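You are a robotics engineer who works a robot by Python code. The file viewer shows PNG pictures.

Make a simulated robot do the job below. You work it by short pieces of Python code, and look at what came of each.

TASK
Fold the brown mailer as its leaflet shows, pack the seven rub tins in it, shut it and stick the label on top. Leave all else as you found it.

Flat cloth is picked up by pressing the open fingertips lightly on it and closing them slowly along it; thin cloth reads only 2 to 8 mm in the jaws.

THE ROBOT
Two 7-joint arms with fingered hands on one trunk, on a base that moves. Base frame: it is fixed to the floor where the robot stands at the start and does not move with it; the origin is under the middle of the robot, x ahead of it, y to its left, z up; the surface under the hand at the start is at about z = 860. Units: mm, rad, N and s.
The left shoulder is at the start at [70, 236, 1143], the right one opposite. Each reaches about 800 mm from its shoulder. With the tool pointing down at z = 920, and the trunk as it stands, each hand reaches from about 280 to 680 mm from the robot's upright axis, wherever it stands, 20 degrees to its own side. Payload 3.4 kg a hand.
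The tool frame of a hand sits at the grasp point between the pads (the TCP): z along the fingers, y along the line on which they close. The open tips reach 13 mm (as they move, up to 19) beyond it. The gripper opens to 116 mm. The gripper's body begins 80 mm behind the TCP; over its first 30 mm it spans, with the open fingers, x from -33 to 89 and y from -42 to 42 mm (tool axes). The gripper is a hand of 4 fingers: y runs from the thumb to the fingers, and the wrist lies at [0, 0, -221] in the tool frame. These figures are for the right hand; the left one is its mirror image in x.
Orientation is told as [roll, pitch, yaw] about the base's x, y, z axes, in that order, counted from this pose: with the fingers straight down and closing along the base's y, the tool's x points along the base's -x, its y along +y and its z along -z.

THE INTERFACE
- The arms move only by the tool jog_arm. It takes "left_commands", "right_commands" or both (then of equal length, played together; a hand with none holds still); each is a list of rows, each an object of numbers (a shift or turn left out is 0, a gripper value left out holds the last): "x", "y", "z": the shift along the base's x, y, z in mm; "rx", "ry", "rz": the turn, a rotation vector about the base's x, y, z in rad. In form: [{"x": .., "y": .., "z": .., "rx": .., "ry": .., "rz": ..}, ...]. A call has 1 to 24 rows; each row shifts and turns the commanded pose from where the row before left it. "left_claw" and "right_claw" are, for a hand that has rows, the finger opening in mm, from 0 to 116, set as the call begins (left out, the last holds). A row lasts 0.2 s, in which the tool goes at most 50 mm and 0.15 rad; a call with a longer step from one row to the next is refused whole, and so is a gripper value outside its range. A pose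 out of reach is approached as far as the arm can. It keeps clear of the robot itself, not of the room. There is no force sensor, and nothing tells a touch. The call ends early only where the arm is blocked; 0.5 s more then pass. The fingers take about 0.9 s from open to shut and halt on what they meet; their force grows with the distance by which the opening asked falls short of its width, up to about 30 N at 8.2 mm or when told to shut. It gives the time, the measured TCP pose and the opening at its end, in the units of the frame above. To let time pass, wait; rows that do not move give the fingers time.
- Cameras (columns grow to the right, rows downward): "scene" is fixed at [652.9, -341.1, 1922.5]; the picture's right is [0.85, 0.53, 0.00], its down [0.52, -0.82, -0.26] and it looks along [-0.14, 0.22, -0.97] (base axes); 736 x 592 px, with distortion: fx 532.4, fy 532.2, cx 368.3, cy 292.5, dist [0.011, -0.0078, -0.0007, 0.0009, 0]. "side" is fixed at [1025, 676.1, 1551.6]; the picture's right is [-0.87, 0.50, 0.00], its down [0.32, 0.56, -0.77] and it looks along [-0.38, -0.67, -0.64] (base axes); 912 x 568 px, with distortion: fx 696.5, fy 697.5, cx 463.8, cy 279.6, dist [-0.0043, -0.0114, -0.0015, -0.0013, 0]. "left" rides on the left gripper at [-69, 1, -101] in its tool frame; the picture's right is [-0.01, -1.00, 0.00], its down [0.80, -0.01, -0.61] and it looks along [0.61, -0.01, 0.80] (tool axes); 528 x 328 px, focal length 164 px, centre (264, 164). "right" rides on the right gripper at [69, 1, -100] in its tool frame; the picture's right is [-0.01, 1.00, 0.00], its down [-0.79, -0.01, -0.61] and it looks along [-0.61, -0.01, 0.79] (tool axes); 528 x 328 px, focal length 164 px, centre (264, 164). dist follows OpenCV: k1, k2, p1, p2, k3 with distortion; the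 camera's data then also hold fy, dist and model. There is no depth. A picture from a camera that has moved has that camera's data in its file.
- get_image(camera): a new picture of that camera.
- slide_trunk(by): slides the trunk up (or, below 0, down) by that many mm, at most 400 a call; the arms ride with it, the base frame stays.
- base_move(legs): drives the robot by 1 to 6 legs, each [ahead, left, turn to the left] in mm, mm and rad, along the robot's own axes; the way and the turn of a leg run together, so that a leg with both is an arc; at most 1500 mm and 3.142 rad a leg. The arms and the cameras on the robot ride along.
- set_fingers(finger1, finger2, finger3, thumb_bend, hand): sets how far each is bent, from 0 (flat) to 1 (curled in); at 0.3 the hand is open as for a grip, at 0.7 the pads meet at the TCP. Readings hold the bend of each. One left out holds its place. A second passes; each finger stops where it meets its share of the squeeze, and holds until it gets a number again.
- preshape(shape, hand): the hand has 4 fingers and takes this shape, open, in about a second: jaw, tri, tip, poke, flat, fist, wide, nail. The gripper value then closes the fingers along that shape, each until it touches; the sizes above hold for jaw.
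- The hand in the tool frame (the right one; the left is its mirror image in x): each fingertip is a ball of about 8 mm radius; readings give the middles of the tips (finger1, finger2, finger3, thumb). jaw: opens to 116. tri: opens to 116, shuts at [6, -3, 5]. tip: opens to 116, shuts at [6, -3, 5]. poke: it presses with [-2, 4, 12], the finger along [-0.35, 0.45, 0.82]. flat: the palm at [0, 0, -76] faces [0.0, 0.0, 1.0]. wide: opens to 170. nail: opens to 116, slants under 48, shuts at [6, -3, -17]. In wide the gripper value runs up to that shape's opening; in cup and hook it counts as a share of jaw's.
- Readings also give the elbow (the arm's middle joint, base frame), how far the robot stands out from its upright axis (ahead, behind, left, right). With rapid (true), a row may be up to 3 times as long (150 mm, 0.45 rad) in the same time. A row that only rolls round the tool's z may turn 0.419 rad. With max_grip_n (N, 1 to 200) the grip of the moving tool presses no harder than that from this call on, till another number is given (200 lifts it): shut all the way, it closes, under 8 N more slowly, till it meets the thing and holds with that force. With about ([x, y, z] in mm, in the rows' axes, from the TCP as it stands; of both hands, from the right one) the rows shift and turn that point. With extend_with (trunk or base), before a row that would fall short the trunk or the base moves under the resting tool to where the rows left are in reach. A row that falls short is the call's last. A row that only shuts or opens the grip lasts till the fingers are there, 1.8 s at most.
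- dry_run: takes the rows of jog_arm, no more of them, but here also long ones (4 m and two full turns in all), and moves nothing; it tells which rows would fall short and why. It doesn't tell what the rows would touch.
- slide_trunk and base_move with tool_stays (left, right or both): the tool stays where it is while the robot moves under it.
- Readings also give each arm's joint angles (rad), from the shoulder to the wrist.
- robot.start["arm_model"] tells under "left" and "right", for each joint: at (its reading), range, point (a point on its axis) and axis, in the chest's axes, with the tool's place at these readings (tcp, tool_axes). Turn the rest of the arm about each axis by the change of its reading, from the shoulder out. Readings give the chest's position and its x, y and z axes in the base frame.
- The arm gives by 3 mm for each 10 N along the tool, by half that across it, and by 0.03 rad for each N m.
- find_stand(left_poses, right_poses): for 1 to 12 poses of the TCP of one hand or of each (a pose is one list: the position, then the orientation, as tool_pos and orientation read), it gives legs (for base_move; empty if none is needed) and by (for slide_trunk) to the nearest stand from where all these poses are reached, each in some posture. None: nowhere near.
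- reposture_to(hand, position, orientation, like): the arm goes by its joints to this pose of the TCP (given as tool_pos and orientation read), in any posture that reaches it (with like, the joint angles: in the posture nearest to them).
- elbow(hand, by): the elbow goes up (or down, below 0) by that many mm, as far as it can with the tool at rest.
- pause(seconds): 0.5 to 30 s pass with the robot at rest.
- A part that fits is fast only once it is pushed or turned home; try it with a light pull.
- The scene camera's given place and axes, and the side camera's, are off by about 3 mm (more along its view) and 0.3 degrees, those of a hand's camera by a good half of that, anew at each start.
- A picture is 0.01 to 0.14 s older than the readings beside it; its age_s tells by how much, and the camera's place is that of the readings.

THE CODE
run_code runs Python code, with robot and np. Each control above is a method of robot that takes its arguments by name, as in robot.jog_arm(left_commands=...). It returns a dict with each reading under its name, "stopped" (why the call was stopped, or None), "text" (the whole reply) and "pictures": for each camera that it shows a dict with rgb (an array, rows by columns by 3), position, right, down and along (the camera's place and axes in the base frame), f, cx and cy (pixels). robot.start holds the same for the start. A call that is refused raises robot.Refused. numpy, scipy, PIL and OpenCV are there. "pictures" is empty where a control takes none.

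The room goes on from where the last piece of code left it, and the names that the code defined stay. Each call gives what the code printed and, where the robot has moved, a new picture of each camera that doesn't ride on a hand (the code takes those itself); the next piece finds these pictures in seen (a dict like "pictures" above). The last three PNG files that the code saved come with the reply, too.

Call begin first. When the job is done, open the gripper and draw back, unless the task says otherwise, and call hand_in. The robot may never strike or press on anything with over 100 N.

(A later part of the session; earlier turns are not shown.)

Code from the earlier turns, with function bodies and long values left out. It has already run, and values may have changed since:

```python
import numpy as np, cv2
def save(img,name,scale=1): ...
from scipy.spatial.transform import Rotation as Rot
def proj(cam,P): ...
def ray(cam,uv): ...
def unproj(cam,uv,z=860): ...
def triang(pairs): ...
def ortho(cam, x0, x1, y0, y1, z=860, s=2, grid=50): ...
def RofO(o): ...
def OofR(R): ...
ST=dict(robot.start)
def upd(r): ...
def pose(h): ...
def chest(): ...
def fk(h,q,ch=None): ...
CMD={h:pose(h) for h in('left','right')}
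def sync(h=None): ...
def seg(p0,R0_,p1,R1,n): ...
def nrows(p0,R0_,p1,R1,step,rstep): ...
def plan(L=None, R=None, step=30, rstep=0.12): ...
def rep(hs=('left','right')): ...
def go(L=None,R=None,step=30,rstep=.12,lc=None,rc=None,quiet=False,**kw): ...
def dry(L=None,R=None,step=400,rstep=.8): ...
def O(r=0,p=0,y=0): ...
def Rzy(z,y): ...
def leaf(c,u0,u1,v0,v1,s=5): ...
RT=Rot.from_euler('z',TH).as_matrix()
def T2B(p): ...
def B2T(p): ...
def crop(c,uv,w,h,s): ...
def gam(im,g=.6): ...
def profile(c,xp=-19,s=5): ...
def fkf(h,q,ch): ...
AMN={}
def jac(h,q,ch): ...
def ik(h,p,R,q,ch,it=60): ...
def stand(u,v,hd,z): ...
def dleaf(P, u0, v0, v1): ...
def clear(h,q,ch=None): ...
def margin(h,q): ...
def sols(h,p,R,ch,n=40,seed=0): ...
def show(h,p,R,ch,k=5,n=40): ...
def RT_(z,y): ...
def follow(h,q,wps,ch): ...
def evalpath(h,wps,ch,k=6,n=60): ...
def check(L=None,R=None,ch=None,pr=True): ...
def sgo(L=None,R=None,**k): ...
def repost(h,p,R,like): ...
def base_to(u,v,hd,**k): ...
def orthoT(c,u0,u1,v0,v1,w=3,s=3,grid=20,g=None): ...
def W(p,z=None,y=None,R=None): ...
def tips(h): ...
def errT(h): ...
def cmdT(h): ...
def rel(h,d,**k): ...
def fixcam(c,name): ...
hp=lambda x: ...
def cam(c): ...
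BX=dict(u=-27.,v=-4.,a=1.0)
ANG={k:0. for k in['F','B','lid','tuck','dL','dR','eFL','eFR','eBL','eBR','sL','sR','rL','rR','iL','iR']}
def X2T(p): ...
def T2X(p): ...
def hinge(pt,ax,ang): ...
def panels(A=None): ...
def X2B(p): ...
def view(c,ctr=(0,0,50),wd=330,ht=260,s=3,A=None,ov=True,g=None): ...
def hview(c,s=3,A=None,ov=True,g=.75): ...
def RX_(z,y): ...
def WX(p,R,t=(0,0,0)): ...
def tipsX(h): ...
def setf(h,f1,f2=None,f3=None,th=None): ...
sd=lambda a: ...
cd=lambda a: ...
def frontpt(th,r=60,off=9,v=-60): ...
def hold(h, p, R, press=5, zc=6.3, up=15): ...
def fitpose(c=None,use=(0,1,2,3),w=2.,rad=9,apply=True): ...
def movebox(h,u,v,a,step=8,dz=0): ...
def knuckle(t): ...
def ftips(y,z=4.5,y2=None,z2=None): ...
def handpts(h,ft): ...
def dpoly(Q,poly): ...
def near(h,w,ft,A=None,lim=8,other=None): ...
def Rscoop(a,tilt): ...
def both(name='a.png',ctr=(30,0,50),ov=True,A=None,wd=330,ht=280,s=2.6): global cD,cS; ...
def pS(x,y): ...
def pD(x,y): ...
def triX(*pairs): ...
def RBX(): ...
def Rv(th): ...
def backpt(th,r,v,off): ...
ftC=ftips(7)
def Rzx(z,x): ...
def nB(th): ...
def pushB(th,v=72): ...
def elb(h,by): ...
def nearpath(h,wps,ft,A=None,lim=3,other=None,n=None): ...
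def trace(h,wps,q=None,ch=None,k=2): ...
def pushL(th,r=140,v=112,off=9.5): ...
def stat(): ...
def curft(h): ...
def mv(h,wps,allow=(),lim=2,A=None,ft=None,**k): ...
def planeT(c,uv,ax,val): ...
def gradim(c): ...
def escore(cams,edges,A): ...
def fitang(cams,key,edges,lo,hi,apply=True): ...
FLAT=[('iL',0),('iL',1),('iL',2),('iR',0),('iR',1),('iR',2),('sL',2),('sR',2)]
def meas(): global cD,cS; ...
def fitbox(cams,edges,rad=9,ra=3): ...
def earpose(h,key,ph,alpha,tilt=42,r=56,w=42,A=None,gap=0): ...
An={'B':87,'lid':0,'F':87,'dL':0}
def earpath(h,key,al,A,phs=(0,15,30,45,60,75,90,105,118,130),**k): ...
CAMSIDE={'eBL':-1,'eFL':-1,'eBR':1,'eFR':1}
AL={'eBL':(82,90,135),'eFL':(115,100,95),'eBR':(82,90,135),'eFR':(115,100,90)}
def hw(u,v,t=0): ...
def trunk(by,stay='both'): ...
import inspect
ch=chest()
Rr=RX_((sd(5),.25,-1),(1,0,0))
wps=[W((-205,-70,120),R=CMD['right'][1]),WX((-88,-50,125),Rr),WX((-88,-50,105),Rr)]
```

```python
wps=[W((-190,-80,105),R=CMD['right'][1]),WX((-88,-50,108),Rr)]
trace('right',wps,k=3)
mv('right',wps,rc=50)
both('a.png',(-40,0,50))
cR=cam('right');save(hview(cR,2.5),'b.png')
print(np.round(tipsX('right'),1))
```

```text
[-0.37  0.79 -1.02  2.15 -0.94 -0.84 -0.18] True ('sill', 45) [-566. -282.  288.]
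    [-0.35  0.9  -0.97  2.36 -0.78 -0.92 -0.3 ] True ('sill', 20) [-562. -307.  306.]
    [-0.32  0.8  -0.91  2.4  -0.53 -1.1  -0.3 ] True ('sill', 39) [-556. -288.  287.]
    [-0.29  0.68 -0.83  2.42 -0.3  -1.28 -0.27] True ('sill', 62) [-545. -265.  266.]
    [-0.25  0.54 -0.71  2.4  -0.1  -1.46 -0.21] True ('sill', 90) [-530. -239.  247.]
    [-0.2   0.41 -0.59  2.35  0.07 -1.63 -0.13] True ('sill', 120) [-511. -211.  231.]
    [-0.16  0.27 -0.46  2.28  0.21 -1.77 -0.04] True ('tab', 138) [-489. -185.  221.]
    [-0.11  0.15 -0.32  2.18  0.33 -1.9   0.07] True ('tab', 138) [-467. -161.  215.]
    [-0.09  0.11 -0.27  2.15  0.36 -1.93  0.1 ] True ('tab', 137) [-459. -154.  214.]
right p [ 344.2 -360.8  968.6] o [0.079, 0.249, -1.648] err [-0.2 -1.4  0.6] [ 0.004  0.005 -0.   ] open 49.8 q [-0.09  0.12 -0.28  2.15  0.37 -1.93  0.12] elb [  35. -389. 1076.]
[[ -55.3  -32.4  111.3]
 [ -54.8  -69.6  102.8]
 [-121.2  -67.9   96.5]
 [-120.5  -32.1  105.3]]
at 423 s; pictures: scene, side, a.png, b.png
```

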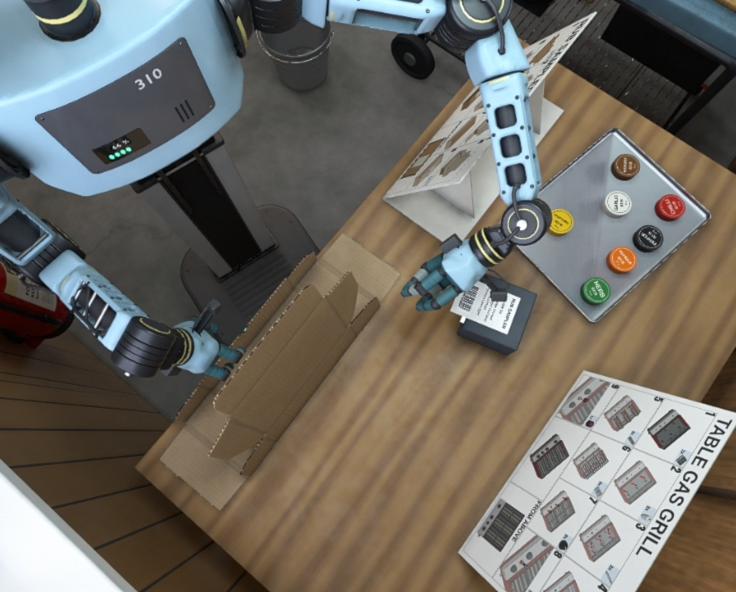

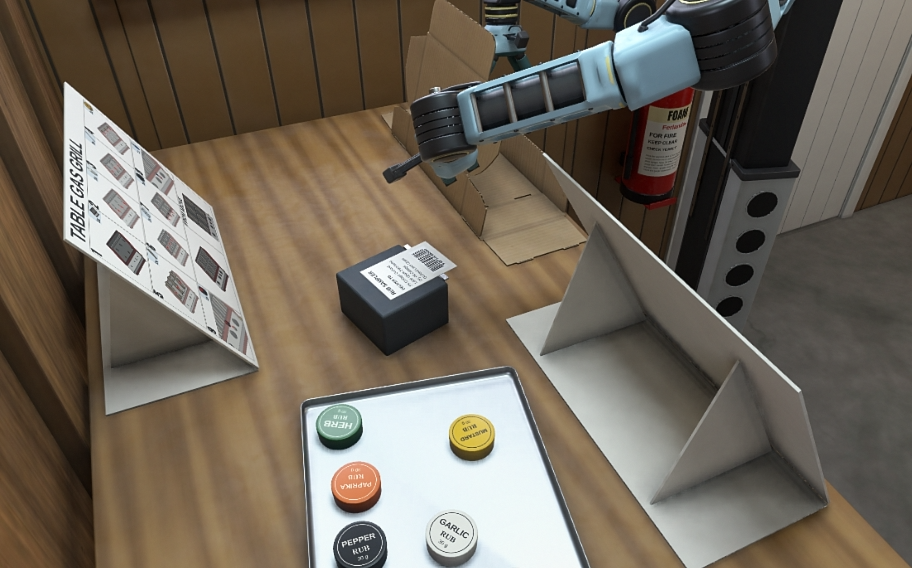

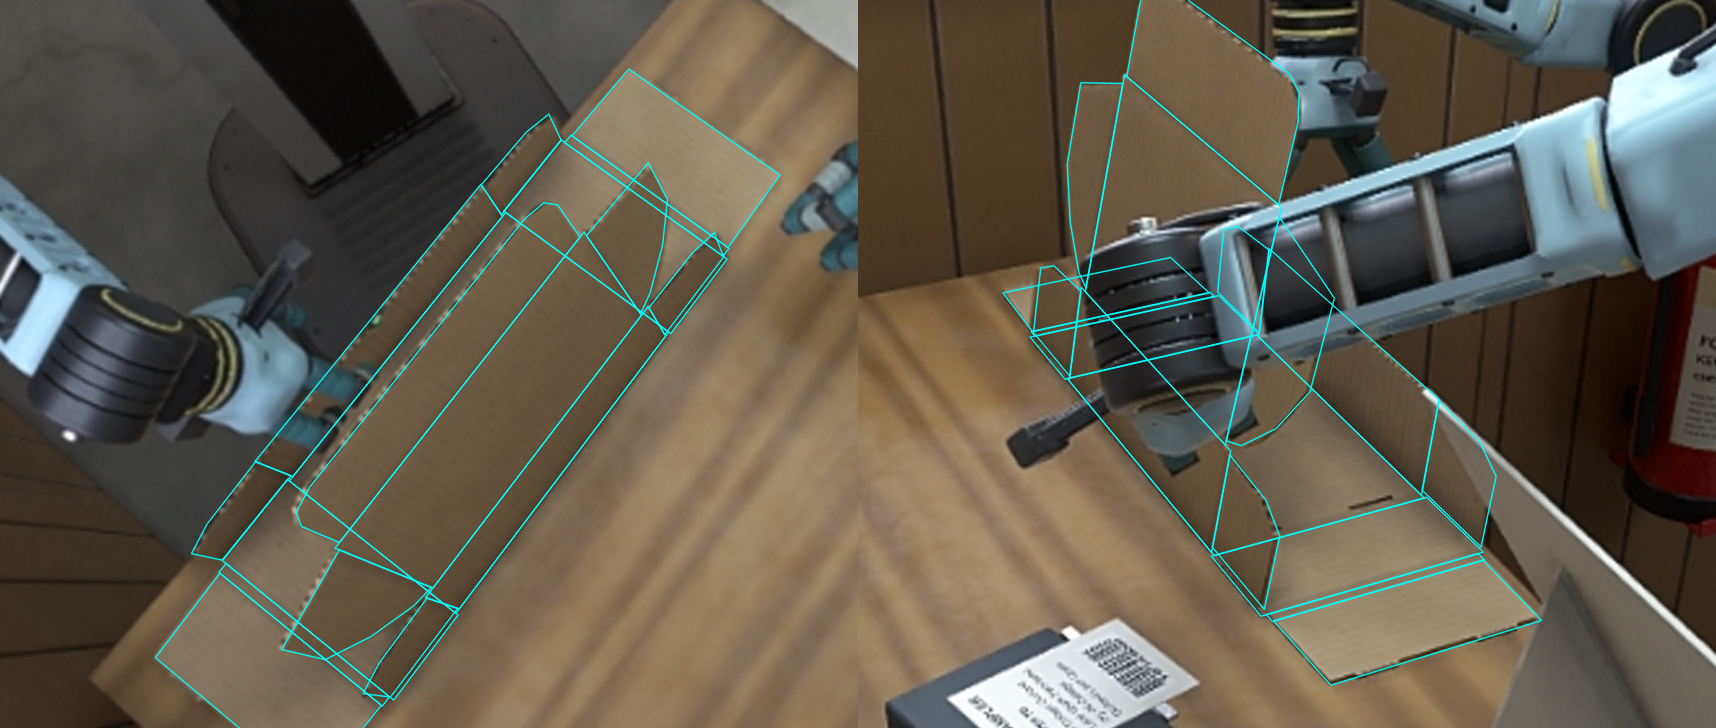

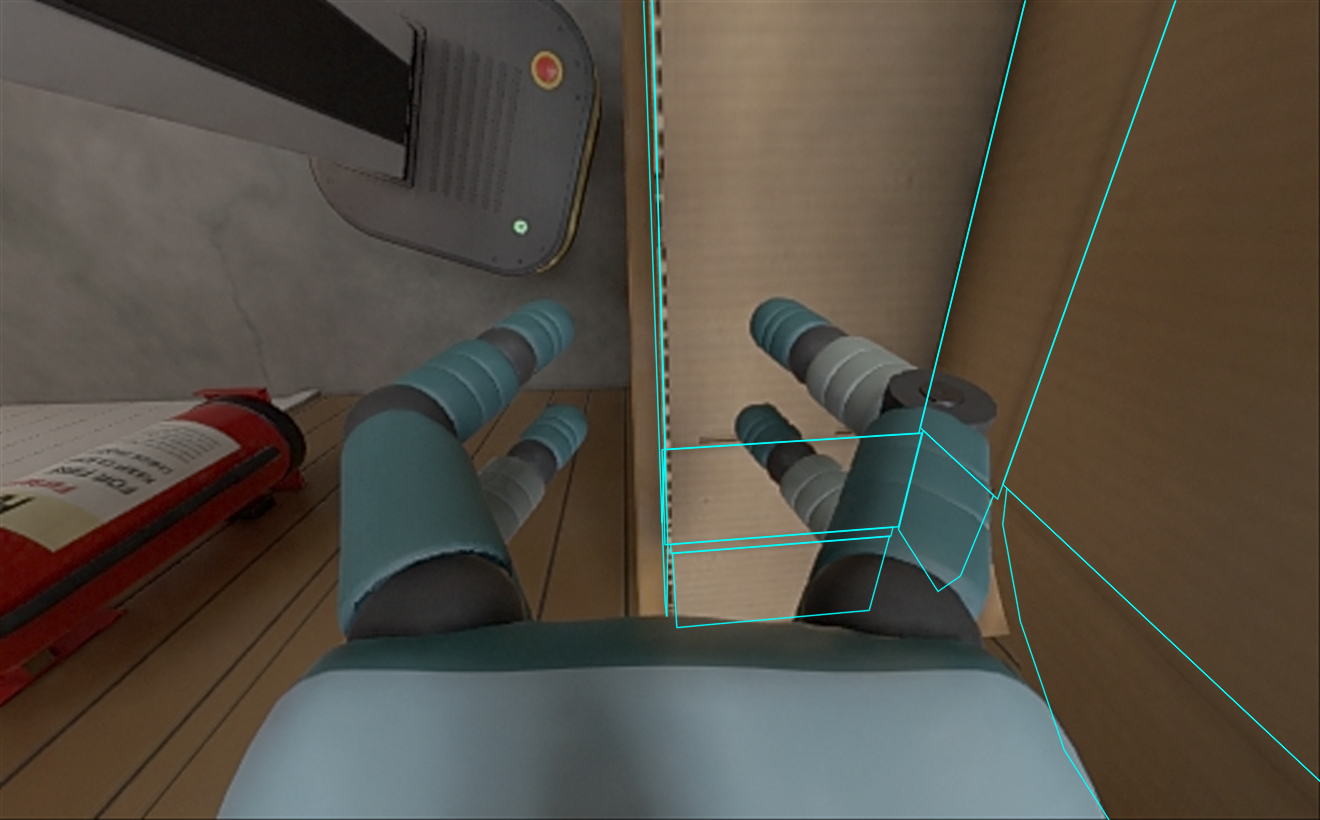

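```python
mv('right',[WX((-85.5,-50,48),Rr)],step=15)
e=errT('right');print(e)
go(R=[(None,None)],rc=14,quiet=True);upd(robot.pause(seconds=.6))
go(R=[(None,None)],rc=0,max_grip_n=16);upd(robot.pause(seconds=.8));print(ST['right_opening'],np.round(tipsX('right'),1))
movebox('right',-62,-84,0)
both('a.png',(0,0,50))
fitbox([cS,cD],FLAT);meas()
```

```text
right p [ 345.3 -361.7  907.8] o [0.08, 0.246, -1.647] err [-1.6 -2.1 -0.2] [0.001 0.004 0.001] open 49.8 q [-0.14  0.14 -0.29  2.    0.35 -1.73  0.06] elb [  22. -388. 1075.]
[-1.4106755  -2.29470025 -0.2       ]
right p [ 345.8 -361.9  907.5] o [0.082, 0.245, -1.646] err [-1.1 -2.3 -0.5] [0.    0.002 0.001] open 0.0 q [-0.14  0.14 -0.29  2.    0.35 -1.73  0.06] elb [  22. -388. 1075.]
0.0 [[-79.4 -33.2  48.2]
 [-79.8 -69.7  38.2]
 [-93.1 -70.2  38.5]
 [-93.1 -33.8  47.5]]
right p [ 349.6 -398.   909. ] o [0.08, 0.247, -1.672] err [-0.3 -0.9  1. ] [0.002 0.004 0.005] open 0.0 q [-0.1   0.18 -0.21  1.96  0.41 -1.74  0.02] elb [  28. -404. 1079.]
box {'u': -63.9, 'v': -84.0, 'a': -0.0}
B (99.0, 1.88) lid (3.5, 2.71) F (81.5, 1.67)
at 430 s; pictures: scene, side, a.png
```

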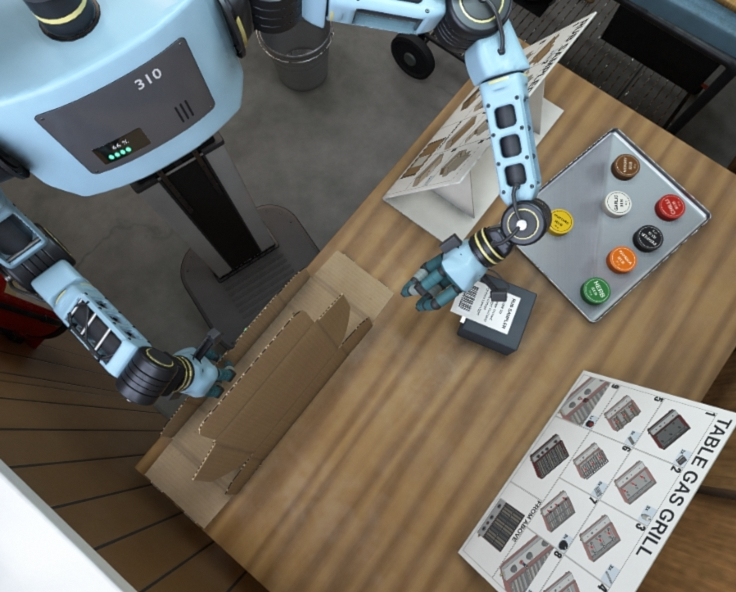

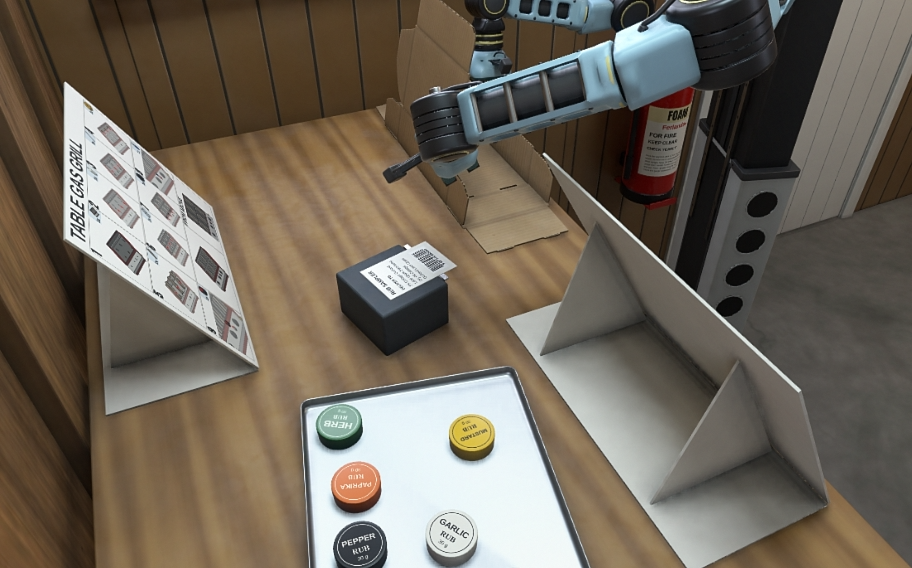

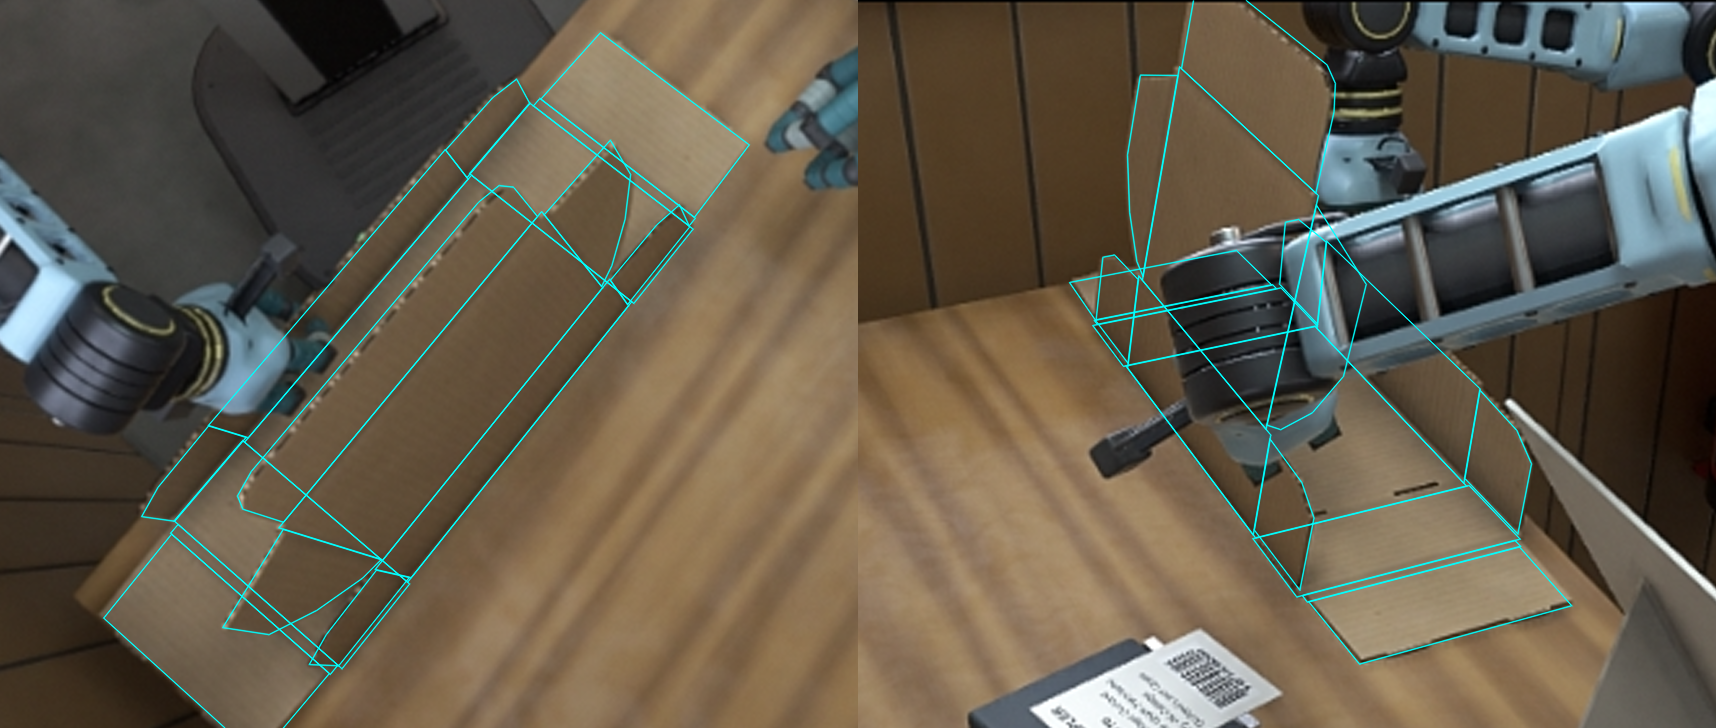

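```python
print(B2T(CMD['left'][0]),np.round(RT.T@CMD['left'][1],2))
Rp=RBX()@Rzx((.5,-.55,-.67),(0,-.77,.63))
for sx in (1,-1):
    Rp=RBX()@Rzx((.5,-.55,-.67),(0,-.77*sx,.63*sx))
    wps=[W((20,175,180),R=CMD['left'][1]),W((-50,140,165),R=Rp),WX((25,105,130),Rp),WX((125,105,115),Rp)]
    print(sx,np.round(RT.T@Rp,2))
    trace('left',wps,k=4)
    nearpath('left',wps[:3],ftC,other=(CMD['right'],ftC))
```

```text
[ 68.35545708 176.21038984 183.7       ] [[-0.91 -0.25 -0.33]
 [ 0.07  0.68 -0.73]
 [ 0.41 -0.69 -0.6 ]]
1 [[-0.   -0.87  0.5 ]
 [-0.77 -0.32 -0.55]
 [ 0.63 -0.39 -0.67]]
    [ 1.33  1.11 -1.78  1.5  -0.62  1.08 -1.23] True ('leaf', 36) [-109.  499.  446.]
    [ 1.3   1.29 -1.83  1.82 -0.65  0.76 -1.  ] True ('leaf', -7) [-145.  534.  453.]
    [ 1.32  1.42 -1.94  2.08 -0.81  0.37 -0.6 ] True ('leaf', 7) [-173.  554.  460.]
    [ 1.26  1.46 -1.98  2.31 -2.55  0.2   1.36] True ('leaf', 60) [-185.  561.  459.]
    [-0.33  1.13 -0.42  2.47 -2.85  0.71  1.56] True ('leaf', 90) [-257.  555.  358.]
    [-0.43  0.38 -0.35  2.32 -2.86  0.95  0.98] False ('tab', 129) [-366.  433.  243.]
    [-0.34 -0.35 -0.09  2.05 -2.86  1.04  0.23] False ('tab', 112) [-397.  243.  237.]
    [ 0.13  0.38 -0.58  1.87 -2.86  0.93  1.17] True ('leaf', 105) [-233.  385.  233.]
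near left {(2, 'dL-dist'): -6.0, (2, 'dL-prox'): -10.0, (2, 'lid-dist'): -0.0, (2, 'lid-prox'): -3.0}
-1 [[ 0.    0.87  0.5 ]
 [ 0.77  0.32 -0.55]
 [-0.63  0.39 -0.67]]
    [ 1.33  1.11 -1.78  1.5  -0.62  1.08 -1.23] True ('leaf', 36) [-109.  499.  446.]
    [ 1.38  1.21 -1.82  1.79 -0.88  0.9  -1.24] True ('leaf', 36) [-127.  519.  457.]
    [ 1.45  1.27 -1.87  2.02 -1.27  0.76 -1.2 ] True ('leaf', 54) [-138.  530.  466.]
    [ 1.48  1.31 -1.94  2.23 -1.8   0.67 -1.05] True ('leaf', 83) [-146.  537.  468.]
    [ 1.4   1.33 -1.98  2.4  -2.43  0.68 -0.87] True ('leaf', 113) [-152.  540.  461.]
    [-0.15  1.16 -0.58  2.49 -2.86  0.84 -1.34] True ('leaf', 130) [-236.  551.  361.]
    [-0.43  0.38 -0.35  2.32 -2.86  0.95 -2.17] False ('tab', 133) [-366.  431.  242.]
    [-0.34 -0.35 -0.09  2.05 -2.86  1.04 -2.9 ] False ('tab', 121) [-397.  244.  237.]
    [ 0.12  0.37 -0.57  1.87 -2.86  0.93 -1.98] True ('leaf', 106) [-234.  383.  232.]
near left {(2, 'dL-dist'): -6.0, (2, 'dL-prox'): -10.0, (2, 'lid-dist'): -0.0, (2, 'lid-prox'): -3.0}
at 430 s; pictures: none, as the robot has not moved
```

```python
Rp=RBX()@Rzx((.05,-.8,-.6),(-1,0,0))
wps=[W((20,150,175),R=CMD['left'][1]),WX((-5,225,165),Rp),WX((-5,162,160),Rp),WX((110,162,150),Rp)]
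trace('left',wps,k=3)
nearpath('left',wps[:3],ftC,lim=8,other=(CMD['right'],ftC))
for b in (99,90,80,70):
    A={'B':b}
    for uu in np.arange(-5,160,1.):
        n=near('left',WX((uu,162,160-(uu+5)/11.5),Rp),ftC,A,lim=0)
        if n: print(b,uu,n);break
```

```text
[ 1.33  1.07 -1.78  1.46 -0.61  1.08 -1.23] True ('leaf', 39) [-103.  490.  444.]
    [ 1.31  1.19 -1.81  1.76 -0.71  0.83 -1.18] True ('leaf', 16) [-124.  515.  448.]
    [ 1.27  1.39 -1.91  2.15 -1.    0.39 -1.16] True ('leaf', 30) [-169.  551.  456.]
    [ 1.35  1.26 -2.07  2.23 -1.7   0.17 -0.49] True ('leaf', 74) [-141.  531.  450.]
    [ 1.39  1.12 -2.06  2.05 -1.27  0.17 -0.83] True ('leaf', 48) [-112.  502.  449.]
    [ 1.19  1.04 -1.76  1.78 -0.95  0.38 -1.18] True ('leaf', 16) [-105.  487.  423.]
    [ 1.19  1.04 -1.76  1.78 -0.95  0.38 -1.18] True ('leaf', 16) [-105.  487.  423.]
near left {}
99 6.0 ['dL-prox2 -0']
90 39.0 ['dL-prox2 -1']
80 67.0 ['dL-dist1 -1']
70 92.0 ['dL-dist1 -1']
at 430 s; pictures: none, as the robot has not moved
```

```python
Rp=RBX()@Rzx((.12,-.78,-.62),(-1,0,0))
mv('left',[W((20,150,185),R=CMD['left'][1]),WX((-5,225,170),Rp),WX((-5,162,165),Rp)])
print(clear('left',np.array(ST['left_joint angles'])))
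sgo(L=[WX((55,162,162),Rp),WX((100,162,155),Rp)],step=12)
print(clear('left',np.array(ST['left_joint angles'])))
both('a.png',(30,0,70),A={'B':72,'lid':0,'dL':0})
```

```text
left p [ 448.5 -195.3 1026. ] o [-0.896, -0.075, -0.009] err [-1.7 -0.8  1. ] [ 0.007 -0.001  0.002] open 0.1 q [ 1.13  1.23 -1.83  2.3  -2.39  0.3   0.18] elb [ 426.  257. 1290.]
('leaf', 97)
left p [ 554.3 -206.6 1014.1] o [-0.896, -0.074, -0.013] err [-0.4 -1.1 -0.9] [ 0.007  0.    -0.002] open 0.1 q [ 1.35  1.07 -1.94  1.91 -1.25  0.24 -0.83] elb [ 457.  218. 1302.]
('leaf', 33)
at 435 s; pictures: scene, side, a.png
```

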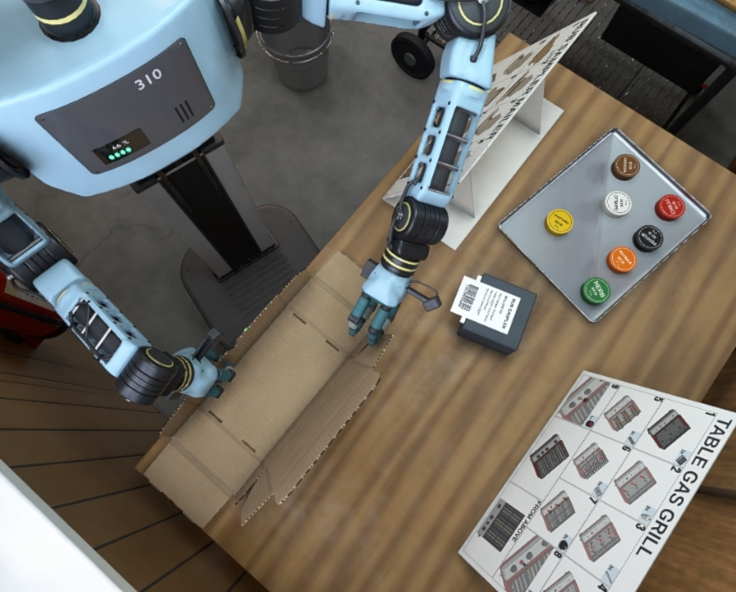

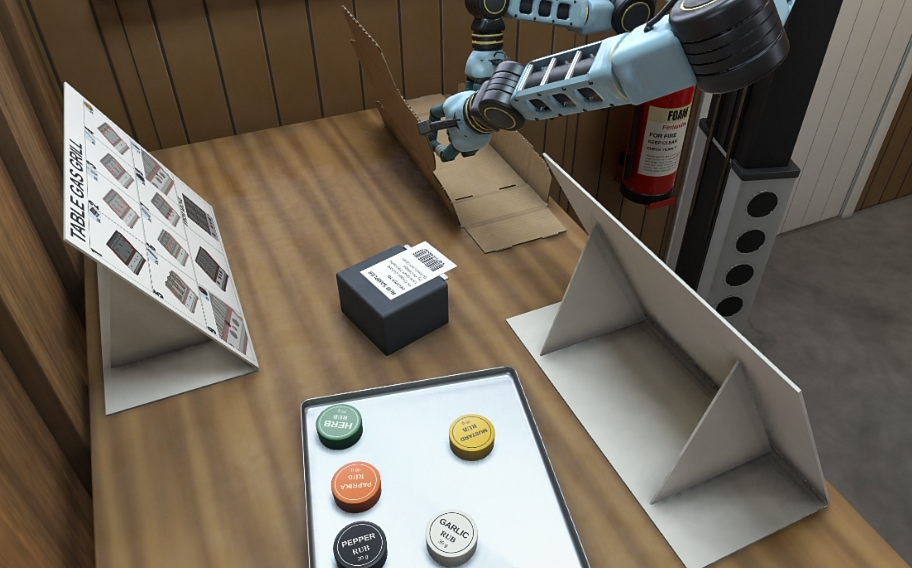

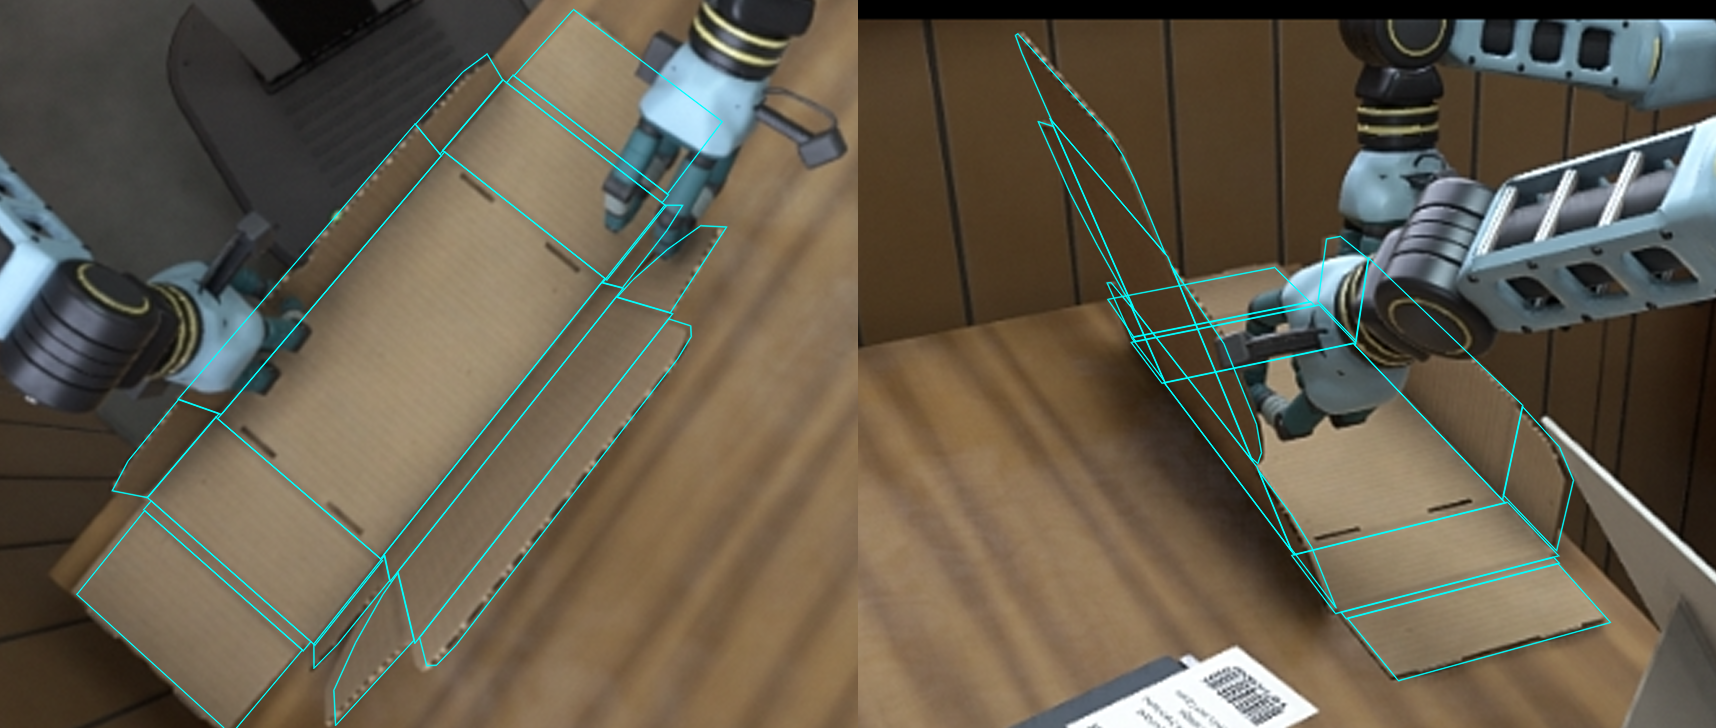

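```python
sgo(L=[WX((50,162,162),Rp),WX((0,162,165),Rp),WX((0,230,165),Rp)],step=12)
ANG.update(B=90,lid=0,dL=0)
cS=cam('scene');cD=cam('side');fitpose(cS);meas()
both('a.png',(30,0,70))
```

```text
left p [ 461.5 -127.  1024.2] o [-0.9, -0.074, -0.007] err [-0.8  0.4 -0.8] [0.003 0.    0.004] open 0.1 q [ 1.47  1.46 -2.2   2.31 -1.62  0.19 -0.66] elb [ 384.  298. 1323.]
slot 0 [1.25 1.  ] 0.88; slot 1 [ 1.25 -0.25] 0.9; slot 2 [-1.5 -1. ] 0.71; slot 3 [-1.5 -2. ] 0.84; 
pose [-64.  -84.6] -0.64
B (81.5, 4.44) lid (2.0, 4.05) F (82.5, 1.51)
at 438 s; pictures: scene, side, a.png
```

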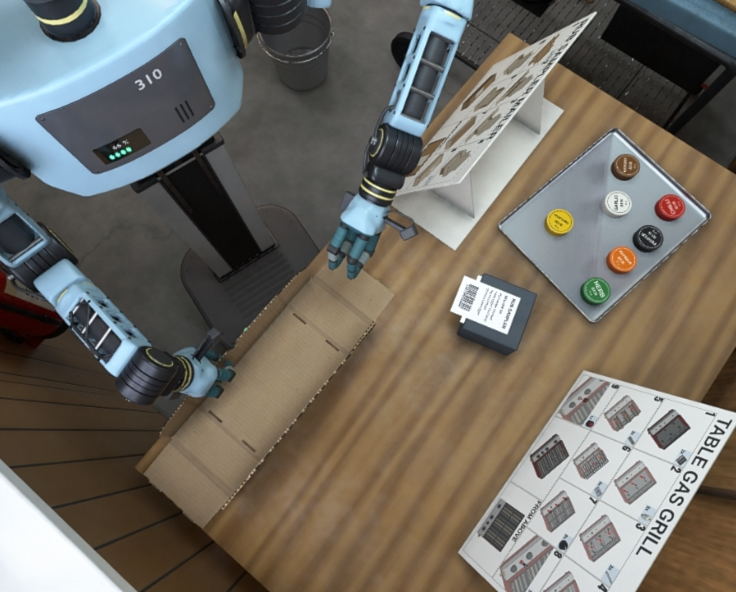

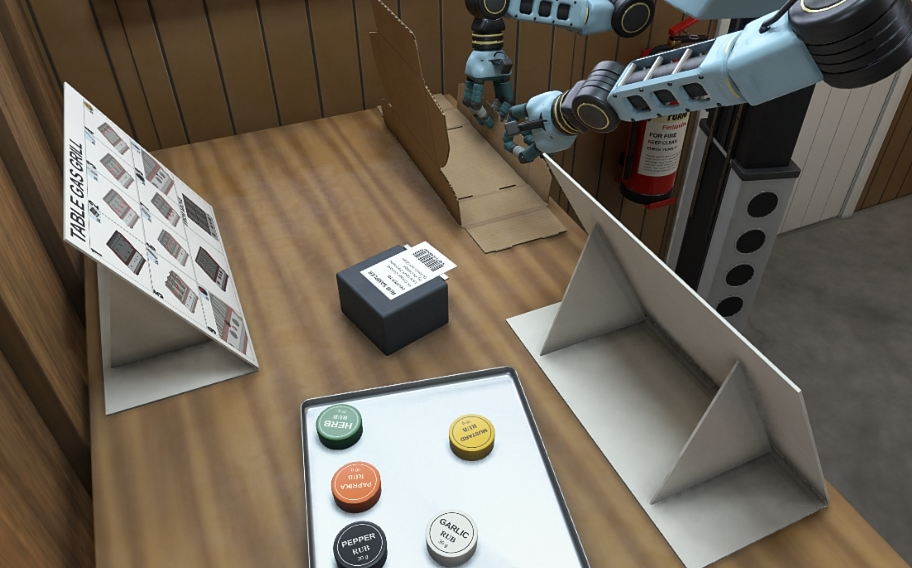

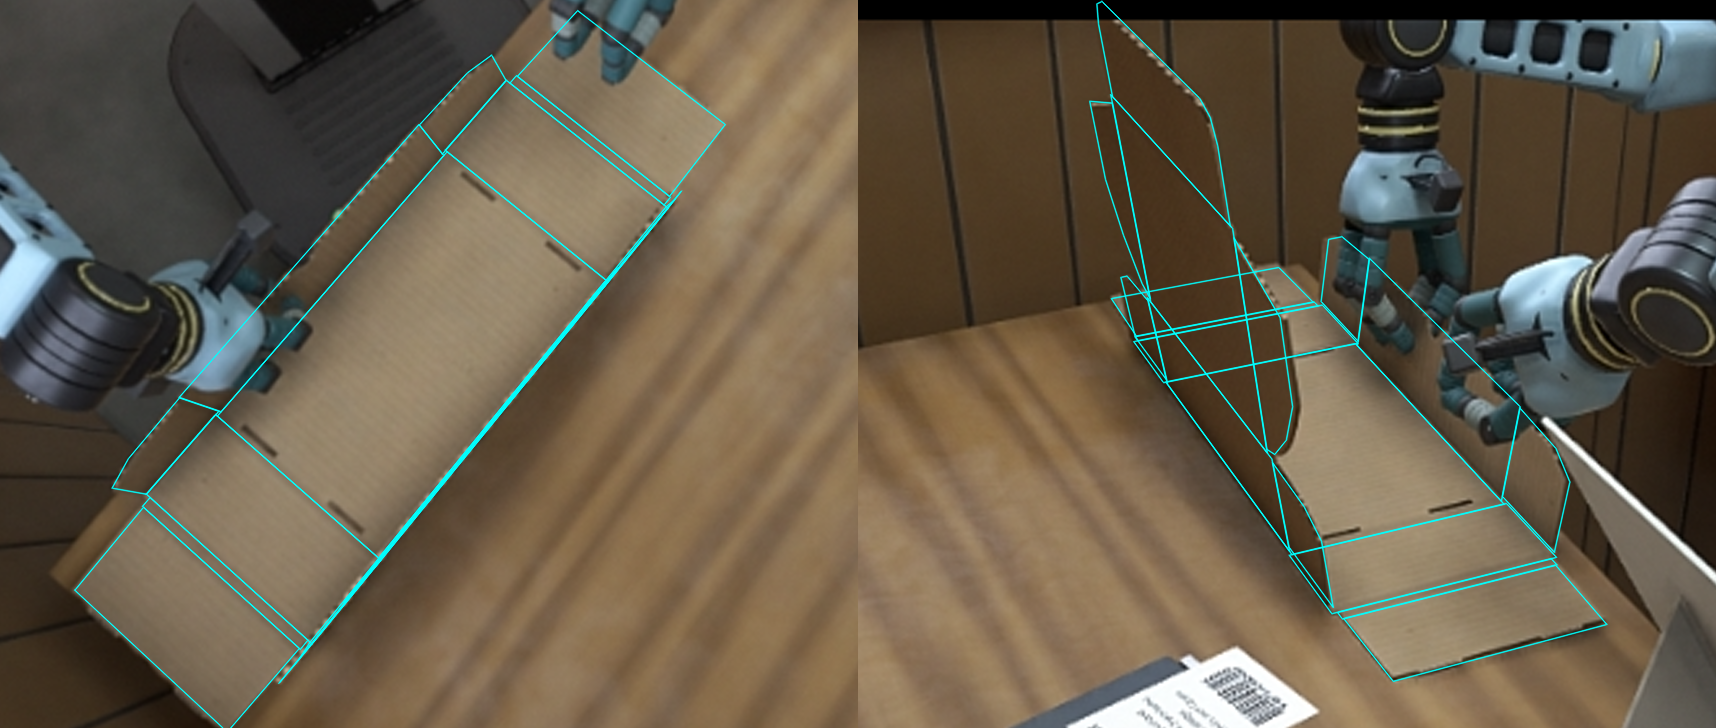

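```python
An={'B':84,'lid':1,'F':83,'dL':4}
EP=earpath('left','eBL',AL['eBL'],An,tilt=40)
phs=(0,15,30,45,60,75,90,105,118,130)
for p,w in zip(phs,EP):
    print(p,np.round(T2X(B2T(w[0]))),near('left',w,ftC,{**An,'eBL':p},lim=8,other=(CMD['right'],ftC)))
w0=earpose('left','eBL',0,82,tilt=40,A=An,gap=14)
w1=(w0[0]+RBX()@np.array([0,45,55]),w0[1])
pre=[WX((40,250,165),CMD['left'][1]),(X2B((125,245,150)),w0[1]),w1,w0]
nearpath('left',pre,ftC,lim=8)
trace('left',pre+EP,k=3)
```

```text
0 [117. 183.  45.] ['eBL-dist3 -0', 'eBL-tip3 2']
15 [103. 187.  45.] ['eBL-dist3 -0', 'eBL-tip3 2']
30 [ 87. 186.  45.] ['eBL-dist3 -0', 'eBL-tip3 1']
45 [ 73. 181.  45.] ['eBL-dist3 -0', 'eBL-tip3 1']
60 [ 60. 172.  45.] ['dL-prox2 6', 'eBL-dist3 -0', 'eBL-tip3 0']
75 [ 49. 162.  45.] ['eBL-tip3 -0', 'eBL-dist3 0']
90 [ 42. 150.  45.] ['eBL-tip3 -0', 'eBL-dist3 0']
105 [ 36. 136.  45.] ['eBL-tip3 -0', 'eBL-dist3 1']
118 [ 34. 122.  45.] ['eBL-tip3 -0', 'eBL-dist3 1']
130 [ 36. 110.  45.] ['eBL-tip3 -0', 'eBL-dist3 1']
near left {}
    [ 1.48  1.46 -2.17  2.24 -1.28  0.22 -0.98] True ('leaf', 46) [-184.  561.  463.]
    [ 1.5   1.27 -2.05  1.93 -0.96  0.5  -1.23] True ('leaf', 2) [-140.  532.  463.]
    [ 1.46  1.04 -2.    1.61 -0.86  0.7  -1.34] True ('leaf', 22) [-96. 485. 455.]
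    [ 1.32  0.89 -1.97  1.45 -0.8   0.63 -1.43] True ('leaf', 2) [-80. 451. 426.]
    [ 1.24  0.77 -1.97  1.38 -0.79  0.55 -1.44] True ('leaf', -6) [-73. 425. 404.]
    [ 1.35  0.83 -2.17  1.65 -0.92  0.28 -1.18] True ('leaf', 9) [-74. 440. 424.]
    [ 1.56  0.66 -2.52  1.82 -0.47 -0.14 -1.26] True ('leaf', 47) [-52. 399. 459.]
    [ 1.56  0.54 -2.54  1.91 -0.2  -0.47 -1.25] True ('tab', 59) [-45. 368. 459.]
    [ 1.51  0.43 -2.48  1.93 -0.01 -0.73 -1.19] True ('tab', 59) [-43. 336. 447.]
    [ 1.48  0.36 -2.43  1.91  0.11 -0.85 -1.15] True ('tab', 59) [-43. 317. 438.]
at 438 s; pictures: none, as the robot has not moved
```

```python
print({k:v for k,v in ST.items() if 'out' in k or 'robot' in k})
w1=(w0[0]+RBX()@np.array([10,25,55]),w0[1])
pre=[WX((40,240,165),CMD['left'][1]),(X2B((130,225,150)),w0[1]),w1,w0]
nearpath('left',pre,ftC,lim=8)
def ev2(h,wps,ch):
    q=np.array(ST[h+'_joint angles']);c0=chest()
    for f in np.linspace(0,1,8)[1:]:
        chf=(c0[0]*(1-f)+ch[0]*f,Rot.from_rotvec(Rot.from_matrix(ch[1]@c0[1].T).as_rotvec()*f).as_matrix()@c0[1]);q,ok=ik(h,*CMD[h],q,chf)
    o=[(q,ok)]+follow(h,q,wps,ch)
    return all(x[1] for x in o),round(min(margin(h,x[0]) for x in o),2),min((clear(h,x[0],ch) for x in o),key=lambda t:t[1]),np.round(o[-1][0],2)
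EF=earpath('left','eFL',AL['eFL'],An,tilt=36)
for s in [(-452,113,-17.4,1348),(-452,60,-17.4,1348),(-452,30,-17.4,1348),(-470,30,-12,1348),(-470,30,-17,1380),(-490,30,-12,1348),(-490,60,-17,1348)]:
    ch=stand(*s);print(s);print('  L',ev2('left',pre+EP,ch));print('  R',ev2('right',[CMD['right']],ch))
    print('  LF',ev2('left',[(X2B((-130,230,130)),EF[0][1])]+EF,ch))
```

```text
{'robot x, y, heading': [73.1, -119.7, -0.408], 'stands out': [418.0, 263.0, 574.0, 331.0], "left joints allow a turn about the tool's z of": [2.269, -3.665], "right joints allow a turn about the tool's z of": [1.047, -3.665], 'right hand out of reach, approached as far as the arm can': 'row 1', 'left hand out of reach, approached as far as the arm can': 'row 1'}
near left {}
(-452, 113, -17.4, 1348)
  L (True, 0.04, ('leaf', -7), array([ 1.46,  0.37, -2.42,  1.89,  0.1 , -0.85, -1.16]))
  R (True, 0.27, ('tab', 77), array([-0.1 ,  0.16, -0.2 ,  1.94,  0.39, -1.74,  0.01]))
  LF (False, 0.0, ('tab', 58), array([-0.18, -0.01, -0.29,  1.87, -2.7 ,  1.32, -0.95]))
(-452, 60, -17.4, 1348)
  L (True, 0.04, ('leaf', 6), array([ 1.4 ,  0.61, -2.4 ,  2.  , -0.03, -0.83, -1.27]))
  R (True, 0.29, ('tab', 77), array([-0.12,  0.09, -0.32,  1.96,  0.3 , -1.72,  0.1 ]))
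  LF (False, 0.0, ('tab', 62), array([-0.02,  0.63, -0.63,  1.96, -2.34,  1.  , -0.56]))
(-452, 30, -17.4, 1348)
  L (True, 0.01, ('leaf', 11), array([ 1.42,  0.71, -2.44,  2.05, -0.11, -0.8 , -1.26]))
  R (True, 0.3, ('tab', 78), array([-0.13,  0.05, -0.39,  1.96,  0.24, -1.71,  0.15]))
  LF (False, 0.02, ('tab', 62), array([-0.02,  0.78, -0.66,  2.  , -2.25,  0.9 , -0.55]))
(-470, 30, -12, 1348)
  L (True, 0.03, ('leaf', 11), array([ 1.5 ,  0.54, -2.48,  1.93, -0.05, -0.69, -1.21]))
  R (True, 0.3, ('tab', 77), array([-0.14,  0.07, -0.31,  1.98,  0.26, -1.71,  0.17]))
  LF (False, 0.0, ('tab', 62), array([ 0.33,  0.79, -0.98,  1.87, -2.13,  0.84, -0.53]))
(-470, 30, -17, 1380)
  L (True, 0.15, ('leaf', 11), array([ 1.29,  0.7 , -2.36,  1.89, -0.14, -0.71, -1.29]))
  R (True, 0.4, ('tab', 78), array([-0.08,  0.03, -0.38,  1.81,  0.24, -1.61,  0.12]))
  LF (False, 0.0, ('tab', 62), array([ 0.18,  0.82, -0.9 ,  1.84, -2.15,  0.75, -0.56]))
(-490, 30, -12, 1348)
  L (True, 0.04, ('leaf', 11), array([ 1.53,  0.51, -2.5 ,  1.88, -0.04, -0.63, -1.18]))
  R (True, 0.3, ('tab', 77), array([-0.07,  0.05, -0.31,  1.91,  0.26, -1.71,  0.17]))
  LF (False, 0.0, ('tab', 62), array([ 0.67,  0.85, -1.35,  1.81, -1.98,  0.67, -0.45]))
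(-490, 60, -17, 1348)
  L (True, 0.01, ('leaf', 11), array([ 1.52,  0.52, -2.5 ,  1.9 , -0.01, -0.7 , -1.14]))
  R (True, 0.29, ('tab', 77), array([ 0.01,  0.05, -0.32,  1.83,  0.3 , -1.72,  0.1 ]))
  LF (False, 0.01, ('tab', 62), array([ 0.27,  0.75, -0.88,  1.84, -2.17,  0.87, -0.5 ]))
at 438 s; pictures: none, as the robot has not moved
```

```python
def Rear(h,key,alpha,tilt):
    s=1 if key[2]=='L' else -1
    ap=np.array([cd(alpha),s*sd(alpha),0]);z=-ap*sd(tilt)+[0,0,-cd(tilt)]
    side=np.array([-sd(alpha),s*cd(alpha),0]);x=side*CAMSIDE[key]*(1 if h=='right' else -1);return RBX()@Rzx(z,x)
Rs=Rear('left','eBL',85,25)
pre=[WX((0,235,160),Rs),WX((135,235,150),Rs),WX((135,215,85),Rear('left','eBL',82,32)),w0]
nearpath('left',pre,ftC,lim=8)
preF=[WX((30,190,60),EP[-1][1]),WX((0,225,130),Rs),WX((-125,215,120),Rear('left','eFL',110,25)),earpose('left','eFL',0,115,tilt=36,A=An,gap=14)]
for s in [(-452,113,-17.4,1348),(-452,113,-17.4,1420),(-470,70,-17.4,1400),(-500,70,-17.4,1400),(-500,70,-5,1400),(-520,100,-5,1380),(-540,100,-17,1380)]:
    ch=stand(*s);print(s);print('  L',ev2('left',pre+EP,ch));print('  R',ev2('right',[CMD['right']],ch))
    print('  LF',ev2('left',pre+EP+preF+EF,ch))
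```

```text
near left {}
(-452, 113, -17.4, 1348)
  L (True, 0.01, ('leaf', -10), array([ 1.48,  0.34, -2.45,  1.89,  0.1 , -0.84, -1.12]))
  R (True, 0.27, ('tab', 77), array([-0.1 ,  0.16, -0.2 ,  1.94,  0.39, -1.74,  0.01]))
  LF (False, 0.0, ('leaf', -10), array([ 1.34,  0.61, -2.21,  1.87,  0.57, -0.37, -2.42]))
(-452, 113, -17.4, 1420)
  L (True, 0.07, ('leaf', 6), array([ 1.25,  0.28, -2.44,  1.63, -0.04, -0.78, -1.07]))
  R (True, 0.5, ('tab', 77), array([-0.11,  0.15, -0.22,  1.72,  0.37, -1.51, -0.06]))
  LF (False, 0.0, ('leaf', 6), array([ 1.22,  0.46, -2.29,  1.61,  0.2 , -0.24, -2.05]))
(-470, 70, -17.4, 1400)
  L (True, 0.03, ('leaf', 15), array([ 1.35,  0.43, -2.48,  1.75, -0.11, -0.74, -1.06]))
  R (True, 0.45, ('tab', 77), array([-0.07,  0.08, -0.31,  1.74,  0.3 , -1.56,  0.03]))
  LF (False, 0.0, ('leaf', 15), array([ 1.32,  0.6 , -2.37,  1.72,  0.14, -0.18, -2.02]))
(-500, 70, -17.4, 1400)
  L (True, 0.02, ('leaf', 26), array([ 1.4 ,  0.39, -2.53,  1.67, -0.12, -0.65, -0.98]))
  R (True, 0.45, ('tab', 77), array([ 0.04,  0.05, -0.31,  1.62,  0.3 , -1.56,  0.03]))
  LF (False, 0.0, ('leaf', 26), array([ 1.36,  0.56, -2.4 ,  1.62,  0.21, -0.09, -2.04]))
(-500, 70, -5, 1400)
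  L (False, 0.02, ('leaf', 38), array([ 1.41,  0.1 , -2.55,  1.47, -0.04, -0.5 , -1.  ]))
  R (True, 0.46, ('tab', 77), array([-0.16,  0.14, -0.12,  1.82,  0.35, -1.54,  0.07]))
  LF (False, 0.0, ('leaf', 38), array([ 1.42,  0.17, -2.52,  1.4 ,  0.54,  0.07, -2.2 ]))
(-520, 100, -5, 1380)
  L (False, 0.01, ('leaf', 38), array([ 1.46,  0.01, -2.56,  1.41,  0.1 , -0.44, -1.03]))
  R (True, 0.39, ('tab', 77), array([-0.09,  0.17, -0.06,  1.8 ,  0.41, -1.62,  0.04]))
  LF (False, 0.0, ('leaf', 38), array([ 1.48,  0.06, -2.56,  1.33,  0.41,  0.12, -1.94]))
(-540, 100, -17, 1380)
  L (False, 0.01, ('leaf', 33), array([ 1.48,  0.28, -2.55,  1.56,  0.01, -0.53, -0.98]))
  R (True, 0.41, ('tab', 77), array([ 0.19,  0.05, -0.26,  1.51,  0.35, -1.6 , -0.01]))
  LF (False, 0.0, ('leaf', 33), array([ 1.48,  0.39, -2.49,  1.49,  0.44,  0.03, -2.08]))
at 438 s; pictures: none, as the robot has not moved
```

```python
cR_=CMD['right']
trunk(50)
base_to(-485,68,-17.4,tool_stays='both')
print('right drift',np.round((pose('right')[0]-cR_[0])@RT,1))
cS=cam('scene');fitpose(cS)
print(check(pre+EP))
trace('left',pre+EP,k=4)
```

```text
[75.5, -119.5, 1397.9]
left p [ 461.3 -127.2 1024.3] o [-0.9, -0.074, -0.007] err [0. 0. 0.] [0. 0. 0.] open 0.1 q [ 1.24  1.34 -2.11  2.17 -1.48  0.06 -0.87] elb [ 405.  280. 1355.]
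right p [ 349.5 -399.4  908.4] o [0.08, 0.247, -1.673] err [0. 0. 0.] [0. 0. 0.] open 0.0 q [-0.12  0.16 -0.21  1.81  0.38 -1.59 -0.04] elb [  24. -398. 1125.]
stand [-481.   69.] -17.3 [39.9, -158.7, 1396.1]
left p [ 463.2 -125.3 1024.4] o [-0.9, -0.074, -0.009] err [0. 0. 0.] [0. 0. 0.] open 0.1 q [ 0.87  1.45 -1.67  2.05 -0.74  0.26 -1.64] elb [ 342.  258. 1355.]
right p [ 350.  -397.7  908.1] o [0.079, 0.244, -1.673] err [0. 0. 0.] [0. 0. 0.] open 0.0 q [-0.02  0.07 -0.31  1.71  0.3  -1.58  0.04] elb [  23. -421. 1122.]
right drift [ 0.2 -0.5  0.1]
slot 0 [0.25 1.75] 0.85; slot 1 [-1.25  1.75] 0.83; slot 2 [1.75 0.  ] 0.68; slot 3 [0.   0.25] 0.76; 
pose [-63.8 -83.6] -0.35
check left reach False margin 0.02 ('leaf', 16) qend [-0.13  0.44 -0.55  1.74 -2.84  0.72  0.08]
False
    [ 1.02  1.44 -1.77  2.07 -1.09  0.31 -1.28] True ('leaf', 67) [-215.  517.  496.]
    [ 1.21  1.32 -1.81  2.09 -1.64  0.68 -0.68] True ('leaf', 97) [-185.  497.  495.]
    [ 1.26  1.14 -1.76  1.8  -1.48  0.82 -0.83] True ('leaf', 85) [-149.  464.  487.]
    [ 1.19  0.94 -1.69  1.39 -1.25  0.86 -1.15] True ('leaf', 63) [-121.  420.  463.]
    [ 0.95  0.73 -1.55  1.03 -0.99  0.82 -1.57] True ('leaf', 18) [-123.  375.  405.]
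    [ 0.87  0.83 -1.58  1.27 -1.    0.62 -1.48] True ('leaf', 22) [-141.  405.  402.]
    [ 1.03  0.89 -1.92  1.57 -1.35  0.19 -0.8 ] True ('tab', 59) [-132.  414.  427.]
    [ 0.54  0.86 -1.36  1.73 -2.68  0.45  0.45] True ('tab', 59) [-186.  425.  366.]
    [-0.13  0.44 -0.55  1.74 -2.84  0.72  0.08] False ('tab', 41) [-324.  377.  280.]
    [-0.13  0.44 -0.55  1.74 -2.84  0.72  0.08] False ('tab', 41) [-324.  377.  280.]
at 441 s; pictures: scene, side
```

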